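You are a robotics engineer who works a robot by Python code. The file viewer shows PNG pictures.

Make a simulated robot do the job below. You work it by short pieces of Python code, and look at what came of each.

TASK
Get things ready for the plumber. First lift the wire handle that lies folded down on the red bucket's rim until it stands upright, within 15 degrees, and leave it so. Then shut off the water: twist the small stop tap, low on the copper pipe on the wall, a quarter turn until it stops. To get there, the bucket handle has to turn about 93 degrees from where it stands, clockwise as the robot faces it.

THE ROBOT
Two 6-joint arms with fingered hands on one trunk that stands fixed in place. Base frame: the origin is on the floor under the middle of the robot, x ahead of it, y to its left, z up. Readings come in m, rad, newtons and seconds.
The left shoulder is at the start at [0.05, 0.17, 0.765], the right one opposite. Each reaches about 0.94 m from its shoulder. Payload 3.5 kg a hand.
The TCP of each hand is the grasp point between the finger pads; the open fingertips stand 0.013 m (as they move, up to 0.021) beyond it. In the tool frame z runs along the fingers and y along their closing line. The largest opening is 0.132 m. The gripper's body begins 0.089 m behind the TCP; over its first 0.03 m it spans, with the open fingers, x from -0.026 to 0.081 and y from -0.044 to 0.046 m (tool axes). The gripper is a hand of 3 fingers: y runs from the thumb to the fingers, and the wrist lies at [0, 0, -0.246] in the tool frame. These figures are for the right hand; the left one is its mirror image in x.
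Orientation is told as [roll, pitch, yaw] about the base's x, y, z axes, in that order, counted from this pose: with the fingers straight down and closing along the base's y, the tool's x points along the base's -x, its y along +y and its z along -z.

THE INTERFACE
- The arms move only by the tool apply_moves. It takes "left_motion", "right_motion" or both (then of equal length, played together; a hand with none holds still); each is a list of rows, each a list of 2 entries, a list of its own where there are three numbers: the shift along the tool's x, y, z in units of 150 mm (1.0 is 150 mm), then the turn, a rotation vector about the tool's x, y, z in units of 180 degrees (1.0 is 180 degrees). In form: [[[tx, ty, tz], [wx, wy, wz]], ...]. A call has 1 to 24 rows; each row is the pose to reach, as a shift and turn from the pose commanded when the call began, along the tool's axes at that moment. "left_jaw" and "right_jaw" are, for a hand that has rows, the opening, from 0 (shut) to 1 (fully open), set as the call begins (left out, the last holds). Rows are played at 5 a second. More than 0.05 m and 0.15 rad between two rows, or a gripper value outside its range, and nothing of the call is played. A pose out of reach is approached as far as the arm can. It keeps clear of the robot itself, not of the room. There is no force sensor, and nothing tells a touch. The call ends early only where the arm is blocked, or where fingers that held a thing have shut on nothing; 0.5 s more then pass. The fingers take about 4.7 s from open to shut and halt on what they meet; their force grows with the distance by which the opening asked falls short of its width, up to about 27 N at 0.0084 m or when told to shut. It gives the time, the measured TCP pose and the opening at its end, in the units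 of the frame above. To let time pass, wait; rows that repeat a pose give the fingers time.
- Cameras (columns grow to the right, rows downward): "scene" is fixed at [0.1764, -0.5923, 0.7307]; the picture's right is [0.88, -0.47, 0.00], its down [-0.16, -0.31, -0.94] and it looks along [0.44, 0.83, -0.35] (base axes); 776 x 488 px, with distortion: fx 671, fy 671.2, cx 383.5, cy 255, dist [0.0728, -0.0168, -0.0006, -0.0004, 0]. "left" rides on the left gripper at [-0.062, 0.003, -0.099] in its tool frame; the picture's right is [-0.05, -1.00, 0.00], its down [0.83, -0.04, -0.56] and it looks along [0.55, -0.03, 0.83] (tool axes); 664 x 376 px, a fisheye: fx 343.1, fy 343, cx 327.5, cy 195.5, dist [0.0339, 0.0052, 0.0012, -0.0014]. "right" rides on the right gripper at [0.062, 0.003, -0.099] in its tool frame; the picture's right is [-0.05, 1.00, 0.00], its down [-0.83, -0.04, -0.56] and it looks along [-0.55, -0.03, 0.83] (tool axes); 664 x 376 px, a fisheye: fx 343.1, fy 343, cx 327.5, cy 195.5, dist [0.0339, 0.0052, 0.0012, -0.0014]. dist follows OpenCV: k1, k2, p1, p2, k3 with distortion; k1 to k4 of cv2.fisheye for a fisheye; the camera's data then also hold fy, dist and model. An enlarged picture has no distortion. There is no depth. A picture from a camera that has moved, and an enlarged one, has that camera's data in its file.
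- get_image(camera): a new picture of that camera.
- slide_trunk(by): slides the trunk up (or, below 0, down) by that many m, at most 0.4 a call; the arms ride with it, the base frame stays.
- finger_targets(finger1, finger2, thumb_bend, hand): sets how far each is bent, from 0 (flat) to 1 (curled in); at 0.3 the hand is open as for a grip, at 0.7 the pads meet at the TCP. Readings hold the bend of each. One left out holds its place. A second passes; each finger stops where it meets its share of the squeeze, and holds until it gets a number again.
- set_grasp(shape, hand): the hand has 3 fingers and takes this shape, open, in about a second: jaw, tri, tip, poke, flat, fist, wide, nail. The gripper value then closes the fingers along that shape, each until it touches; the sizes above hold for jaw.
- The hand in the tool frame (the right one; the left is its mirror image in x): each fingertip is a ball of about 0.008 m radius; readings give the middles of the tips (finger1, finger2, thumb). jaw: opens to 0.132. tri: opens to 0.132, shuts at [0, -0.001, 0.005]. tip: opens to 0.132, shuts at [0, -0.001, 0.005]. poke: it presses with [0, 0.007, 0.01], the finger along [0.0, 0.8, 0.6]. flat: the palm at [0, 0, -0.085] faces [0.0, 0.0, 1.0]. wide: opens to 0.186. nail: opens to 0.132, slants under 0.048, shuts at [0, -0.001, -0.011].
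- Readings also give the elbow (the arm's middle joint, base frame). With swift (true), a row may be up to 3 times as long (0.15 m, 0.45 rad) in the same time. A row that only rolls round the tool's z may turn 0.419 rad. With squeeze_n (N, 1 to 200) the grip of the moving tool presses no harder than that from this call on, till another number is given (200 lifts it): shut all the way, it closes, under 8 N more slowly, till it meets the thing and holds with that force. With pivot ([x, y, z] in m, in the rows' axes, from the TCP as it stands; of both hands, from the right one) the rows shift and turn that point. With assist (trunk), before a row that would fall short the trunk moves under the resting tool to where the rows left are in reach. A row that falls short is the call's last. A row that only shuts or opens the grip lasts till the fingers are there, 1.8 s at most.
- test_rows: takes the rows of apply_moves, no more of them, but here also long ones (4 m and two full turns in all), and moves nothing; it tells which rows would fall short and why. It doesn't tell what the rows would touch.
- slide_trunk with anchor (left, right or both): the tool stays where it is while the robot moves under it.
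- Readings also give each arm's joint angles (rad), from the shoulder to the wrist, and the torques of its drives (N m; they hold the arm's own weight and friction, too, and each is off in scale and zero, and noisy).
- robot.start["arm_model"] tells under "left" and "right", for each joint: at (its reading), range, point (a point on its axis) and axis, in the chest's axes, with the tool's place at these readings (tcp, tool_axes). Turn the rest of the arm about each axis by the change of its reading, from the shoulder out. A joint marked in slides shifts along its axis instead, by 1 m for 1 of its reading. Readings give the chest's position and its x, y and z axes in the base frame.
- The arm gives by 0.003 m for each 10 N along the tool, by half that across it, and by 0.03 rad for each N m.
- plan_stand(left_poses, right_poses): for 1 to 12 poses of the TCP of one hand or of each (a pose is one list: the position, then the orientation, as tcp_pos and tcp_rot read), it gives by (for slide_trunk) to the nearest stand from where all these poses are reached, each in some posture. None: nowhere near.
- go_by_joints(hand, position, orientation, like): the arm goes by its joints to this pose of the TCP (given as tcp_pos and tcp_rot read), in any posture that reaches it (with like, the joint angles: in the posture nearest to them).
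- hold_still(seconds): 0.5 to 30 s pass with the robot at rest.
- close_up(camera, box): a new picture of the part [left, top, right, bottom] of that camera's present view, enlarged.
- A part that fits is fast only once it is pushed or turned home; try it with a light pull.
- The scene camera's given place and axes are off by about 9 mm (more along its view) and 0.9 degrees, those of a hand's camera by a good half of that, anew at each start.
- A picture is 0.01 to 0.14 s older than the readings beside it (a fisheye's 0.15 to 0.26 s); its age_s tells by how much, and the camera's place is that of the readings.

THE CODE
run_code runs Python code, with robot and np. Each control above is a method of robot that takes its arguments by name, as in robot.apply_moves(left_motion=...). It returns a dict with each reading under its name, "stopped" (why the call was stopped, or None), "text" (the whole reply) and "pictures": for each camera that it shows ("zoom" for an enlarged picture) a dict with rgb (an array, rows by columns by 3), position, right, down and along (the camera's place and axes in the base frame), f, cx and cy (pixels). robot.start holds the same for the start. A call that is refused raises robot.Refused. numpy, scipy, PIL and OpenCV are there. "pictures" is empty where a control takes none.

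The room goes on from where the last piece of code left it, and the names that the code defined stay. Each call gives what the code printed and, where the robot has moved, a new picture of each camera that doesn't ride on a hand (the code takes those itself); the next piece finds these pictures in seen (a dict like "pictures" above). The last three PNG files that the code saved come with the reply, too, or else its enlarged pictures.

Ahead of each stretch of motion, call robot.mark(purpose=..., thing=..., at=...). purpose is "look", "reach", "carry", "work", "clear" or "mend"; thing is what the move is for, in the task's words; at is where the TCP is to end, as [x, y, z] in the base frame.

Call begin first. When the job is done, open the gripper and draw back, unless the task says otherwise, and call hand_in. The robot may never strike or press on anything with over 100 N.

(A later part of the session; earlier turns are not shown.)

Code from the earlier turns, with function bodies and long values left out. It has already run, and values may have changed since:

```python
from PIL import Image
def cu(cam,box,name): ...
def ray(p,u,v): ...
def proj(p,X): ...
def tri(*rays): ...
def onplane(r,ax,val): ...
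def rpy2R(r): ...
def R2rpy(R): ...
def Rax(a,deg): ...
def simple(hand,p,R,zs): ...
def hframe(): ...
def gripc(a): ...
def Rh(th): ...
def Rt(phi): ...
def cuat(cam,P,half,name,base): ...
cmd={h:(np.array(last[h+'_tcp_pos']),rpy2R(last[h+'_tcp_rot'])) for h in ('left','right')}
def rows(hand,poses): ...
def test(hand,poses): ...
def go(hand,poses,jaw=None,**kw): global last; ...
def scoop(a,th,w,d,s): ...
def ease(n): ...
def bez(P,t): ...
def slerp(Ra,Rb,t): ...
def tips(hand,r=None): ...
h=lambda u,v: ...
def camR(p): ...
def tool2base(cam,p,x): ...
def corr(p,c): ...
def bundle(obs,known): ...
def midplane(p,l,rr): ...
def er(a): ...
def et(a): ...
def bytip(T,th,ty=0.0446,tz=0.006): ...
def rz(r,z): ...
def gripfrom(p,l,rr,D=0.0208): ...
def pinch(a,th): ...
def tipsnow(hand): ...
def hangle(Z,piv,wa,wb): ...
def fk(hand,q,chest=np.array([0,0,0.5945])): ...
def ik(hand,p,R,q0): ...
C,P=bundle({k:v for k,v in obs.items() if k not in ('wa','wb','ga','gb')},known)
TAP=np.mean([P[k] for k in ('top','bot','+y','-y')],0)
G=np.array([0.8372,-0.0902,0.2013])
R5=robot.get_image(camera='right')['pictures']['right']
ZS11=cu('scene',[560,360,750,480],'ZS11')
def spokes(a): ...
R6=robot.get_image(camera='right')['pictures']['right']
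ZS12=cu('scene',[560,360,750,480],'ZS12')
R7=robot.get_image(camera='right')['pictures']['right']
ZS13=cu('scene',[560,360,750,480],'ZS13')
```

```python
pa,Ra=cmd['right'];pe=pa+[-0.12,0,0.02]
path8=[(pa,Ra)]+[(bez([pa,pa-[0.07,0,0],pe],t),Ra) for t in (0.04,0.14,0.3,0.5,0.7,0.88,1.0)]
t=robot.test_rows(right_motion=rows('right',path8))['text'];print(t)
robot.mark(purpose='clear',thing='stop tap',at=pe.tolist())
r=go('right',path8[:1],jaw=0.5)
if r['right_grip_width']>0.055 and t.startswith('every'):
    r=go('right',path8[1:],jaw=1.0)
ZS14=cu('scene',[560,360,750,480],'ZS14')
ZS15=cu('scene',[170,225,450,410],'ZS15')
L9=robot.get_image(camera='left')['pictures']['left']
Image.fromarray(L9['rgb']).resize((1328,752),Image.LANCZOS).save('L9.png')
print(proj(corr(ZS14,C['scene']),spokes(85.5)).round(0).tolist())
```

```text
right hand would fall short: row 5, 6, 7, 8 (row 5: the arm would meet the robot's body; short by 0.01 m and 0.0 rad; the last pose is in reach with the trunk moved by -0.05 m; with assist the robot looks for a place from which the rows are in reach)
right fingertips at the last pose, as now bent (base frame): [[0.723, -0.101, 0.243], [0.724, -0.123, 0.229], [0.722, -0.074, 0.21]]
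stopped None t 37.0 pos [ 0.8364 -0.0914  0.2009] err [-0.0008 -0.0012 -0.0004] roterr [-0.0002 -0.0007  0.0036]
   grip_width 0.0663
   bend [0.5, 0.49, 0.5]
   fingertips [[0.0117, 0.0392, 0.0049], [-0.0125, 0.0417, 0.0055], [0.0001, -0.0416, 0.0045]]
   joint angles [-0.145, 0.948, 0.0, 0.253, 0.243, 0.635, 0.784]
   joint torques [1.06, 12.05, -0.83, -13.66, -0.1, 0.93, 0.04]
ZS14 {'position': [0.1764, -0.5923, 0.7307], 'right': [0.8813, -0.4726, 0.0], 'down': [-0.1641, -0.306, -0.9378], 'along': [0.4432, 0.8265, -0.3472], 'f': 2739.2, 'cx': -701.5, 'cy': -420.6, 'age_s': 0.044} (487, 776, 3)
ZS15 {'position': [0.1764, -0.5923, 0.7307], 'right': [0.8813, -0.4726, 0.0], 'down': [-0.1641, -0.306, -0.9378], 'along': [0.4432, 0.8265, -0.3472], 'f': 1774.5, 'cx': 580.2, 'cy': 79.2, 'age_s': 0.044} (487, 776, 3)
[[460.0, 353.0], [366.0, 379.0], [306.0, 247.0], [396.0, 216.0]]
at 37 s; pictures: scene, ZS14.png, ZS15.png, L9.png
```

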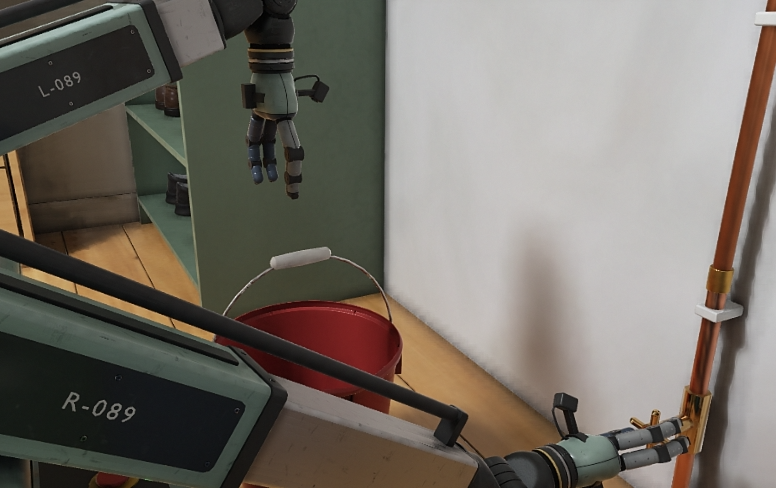

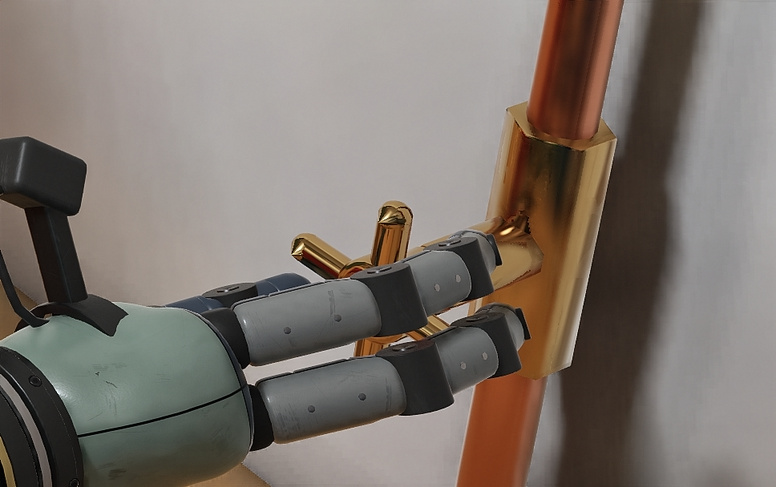

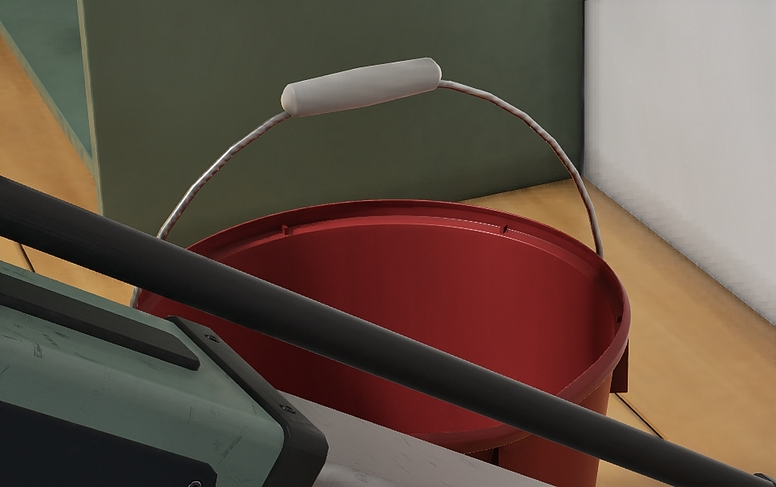

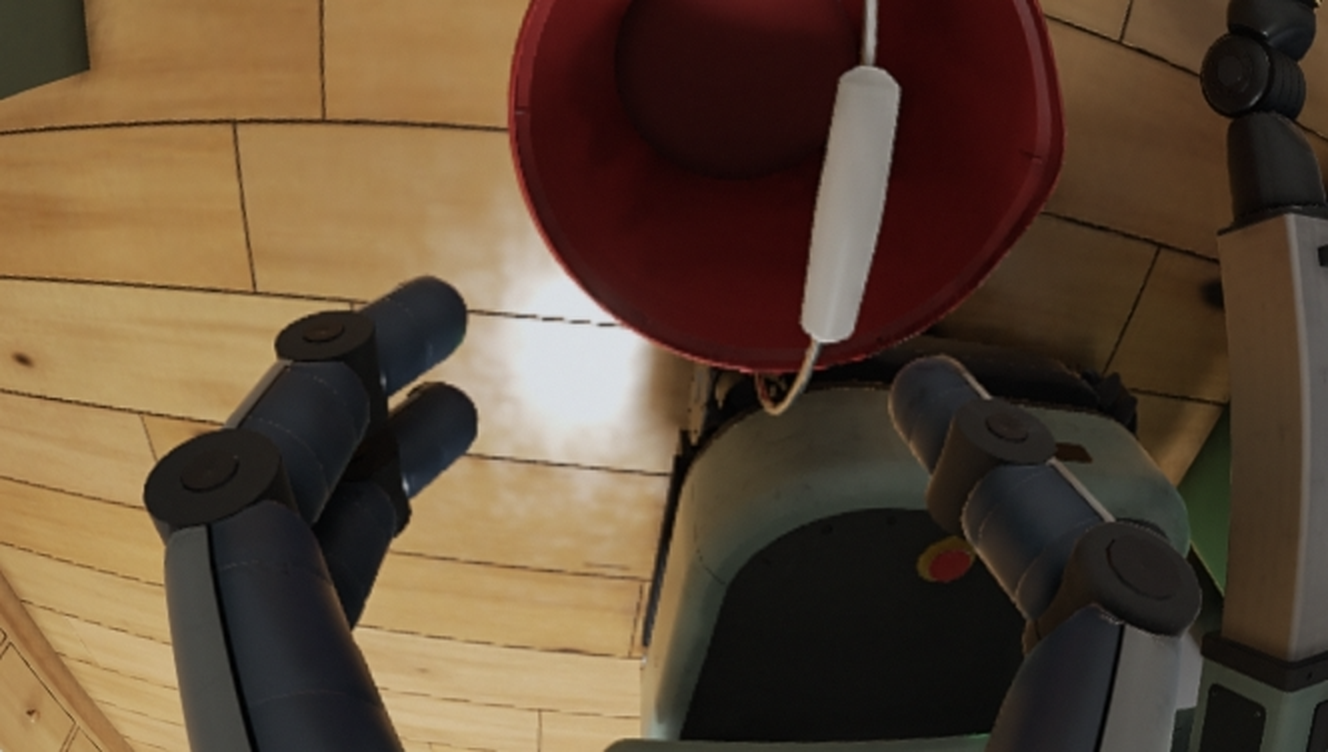

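```python
pa,Ra=cmd['right'];pe=pa+[-0.11,0,0.10]
path8=[(bez([pa,pa-[0.06,0,0],pe],t),Ra) for t in ease(8)]
t=robot.test_rows(right_motion=rows('right',path8))['text'];print(t)
if t.startswith('every'):
    robot.mark(purpose='clear',thing='stop tap',at=pe.tolist())
    r=go('right',path8,jaw=1.0)
    ZS14=cu('scene',[560,360,750,480],'ZS14')
    ZS15=cu('scene',[170,225,450,410],'ZS15')
    L9=robot.get_image(camera='left')['pictures']['left']
    Image.fromarray(L9['rgb']).resize((1328,752),Image.LANCZOS).save('L9.png')
```

```text
every row is in reach
right fingertips at the last pose, as now bent (base frame): [[0.733, -0.117, 0.334], [0.733, -0.132, 0.315], [0.732, -0.056, 0.278]]
stopped None t 39.1 pos [ 0.7281 -0.0905  0.3006] err [ 0.0009 -0.0003 -0.0007] roterr [ 0.003  -0.0012  0.0016]
   grip_width 0.1314
   bend [0.3, 0.3, 0.3]
   fingertips [[0.0119, 0.0739, 0.0052], [-0.011, 0.0747, 0.0052], [-0.0002, -0.0753, 0.004]]
   joint angles [-0.182, 0.983, 0.0, 0.108, 0.318, 0.611, 0.717]
   joint torques [0.84, 10.04, -0.86, -13.4, -0.11, 1.02, 0.05]
ZS14 {'position': [0.1764, -0.5923, 0.7307], 'right': [0.8813, -0.4726, 0.0], 'down': [-0.1641, -0.306, -0.9378], 'along': [0.4432, 0.8265, -0.3472], 'f': 2739.2, 'cx': -701.5, 'cy': -420.6, 'age_s': 0.049} (487, 776, 3)
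ZS15 {'position': [0.1764, -0.5923, 0.7307], 'right': [0.8813, -0.4726, 0.0], 'down': [-0.1641, -0.306, -0.9378], 'along': [0.4432, 0.8265, -0.3472], 'f': 1774.5, 'cx': 580.2, 'cy': 79.2, 'age_s': 0.049} (487, 776, 3)
at 39 s; pictures: scene, ZS14.png, ZS15.png, L9.png
```

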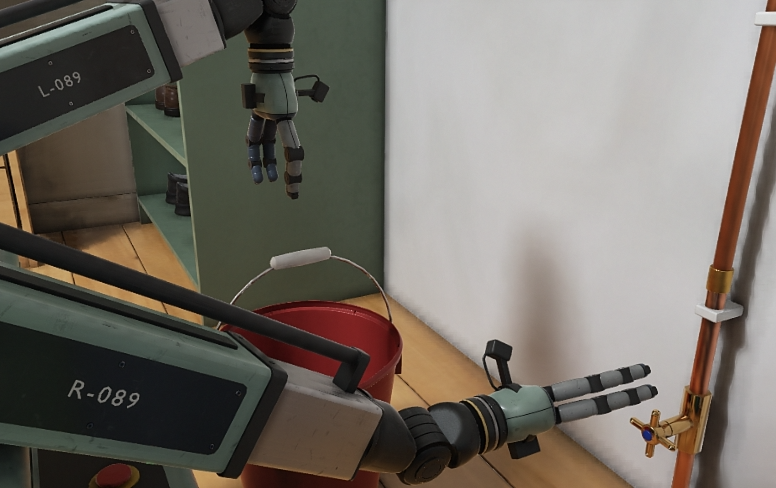

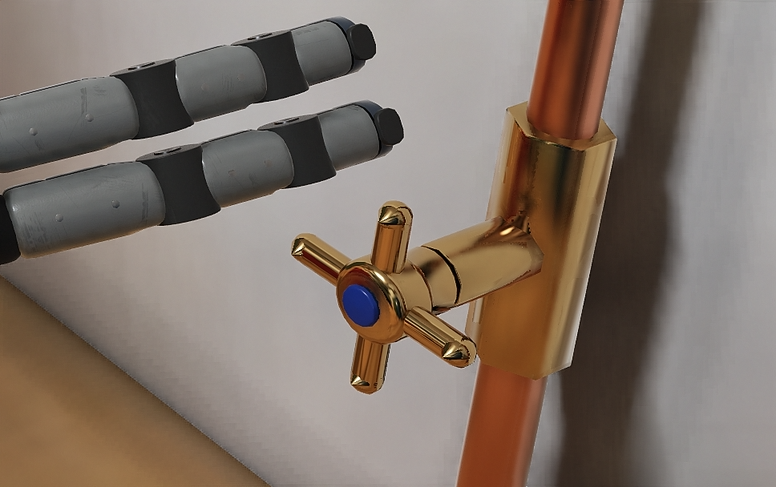

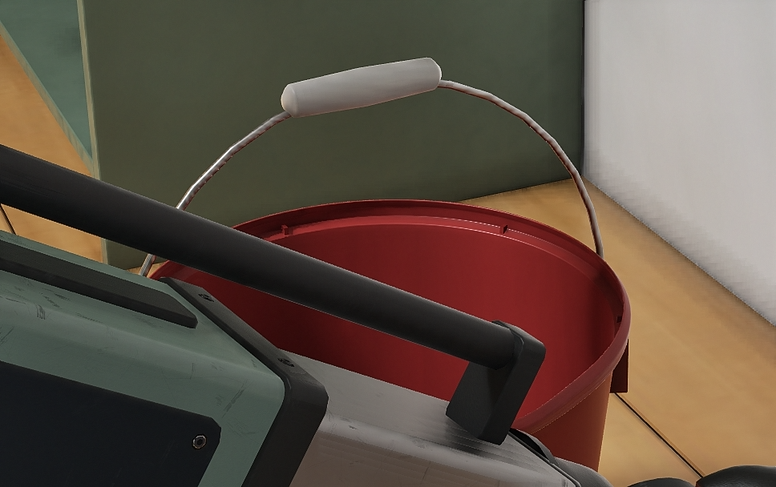

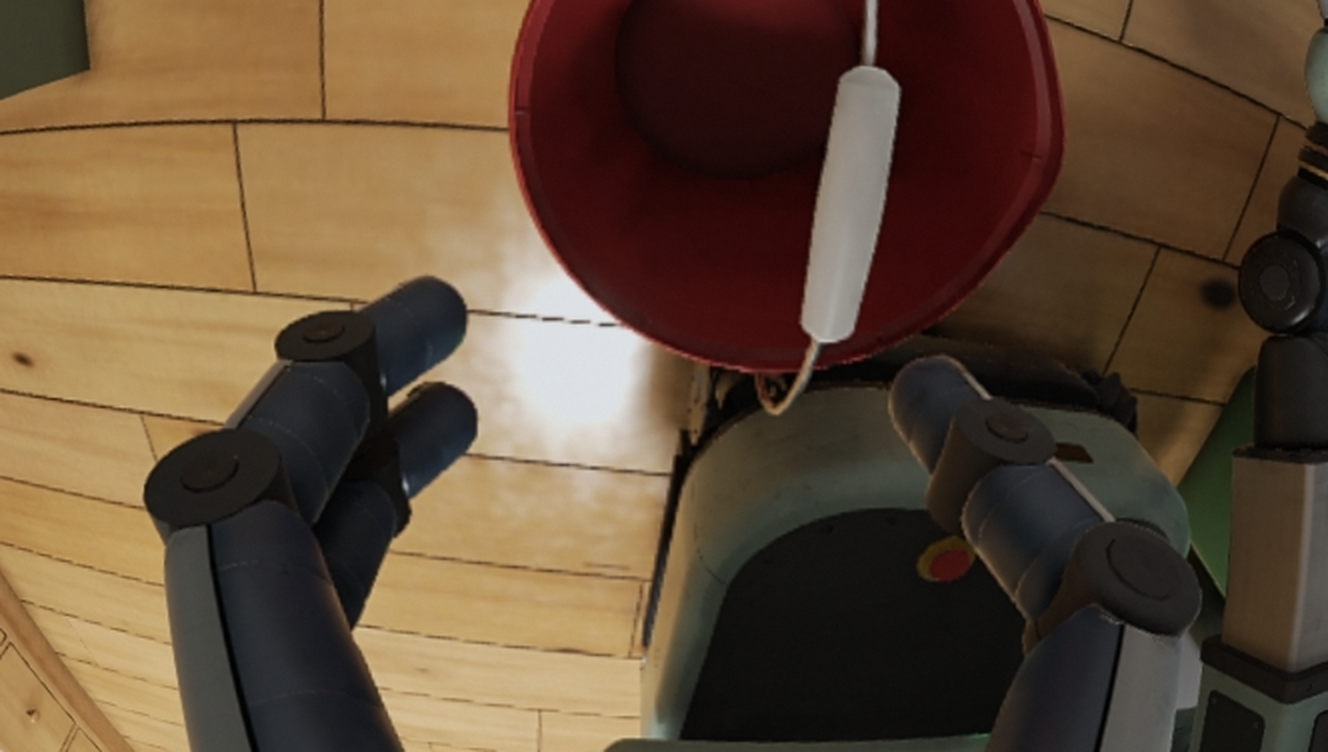

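Request:
hand_in()

```text
Handed in.
```

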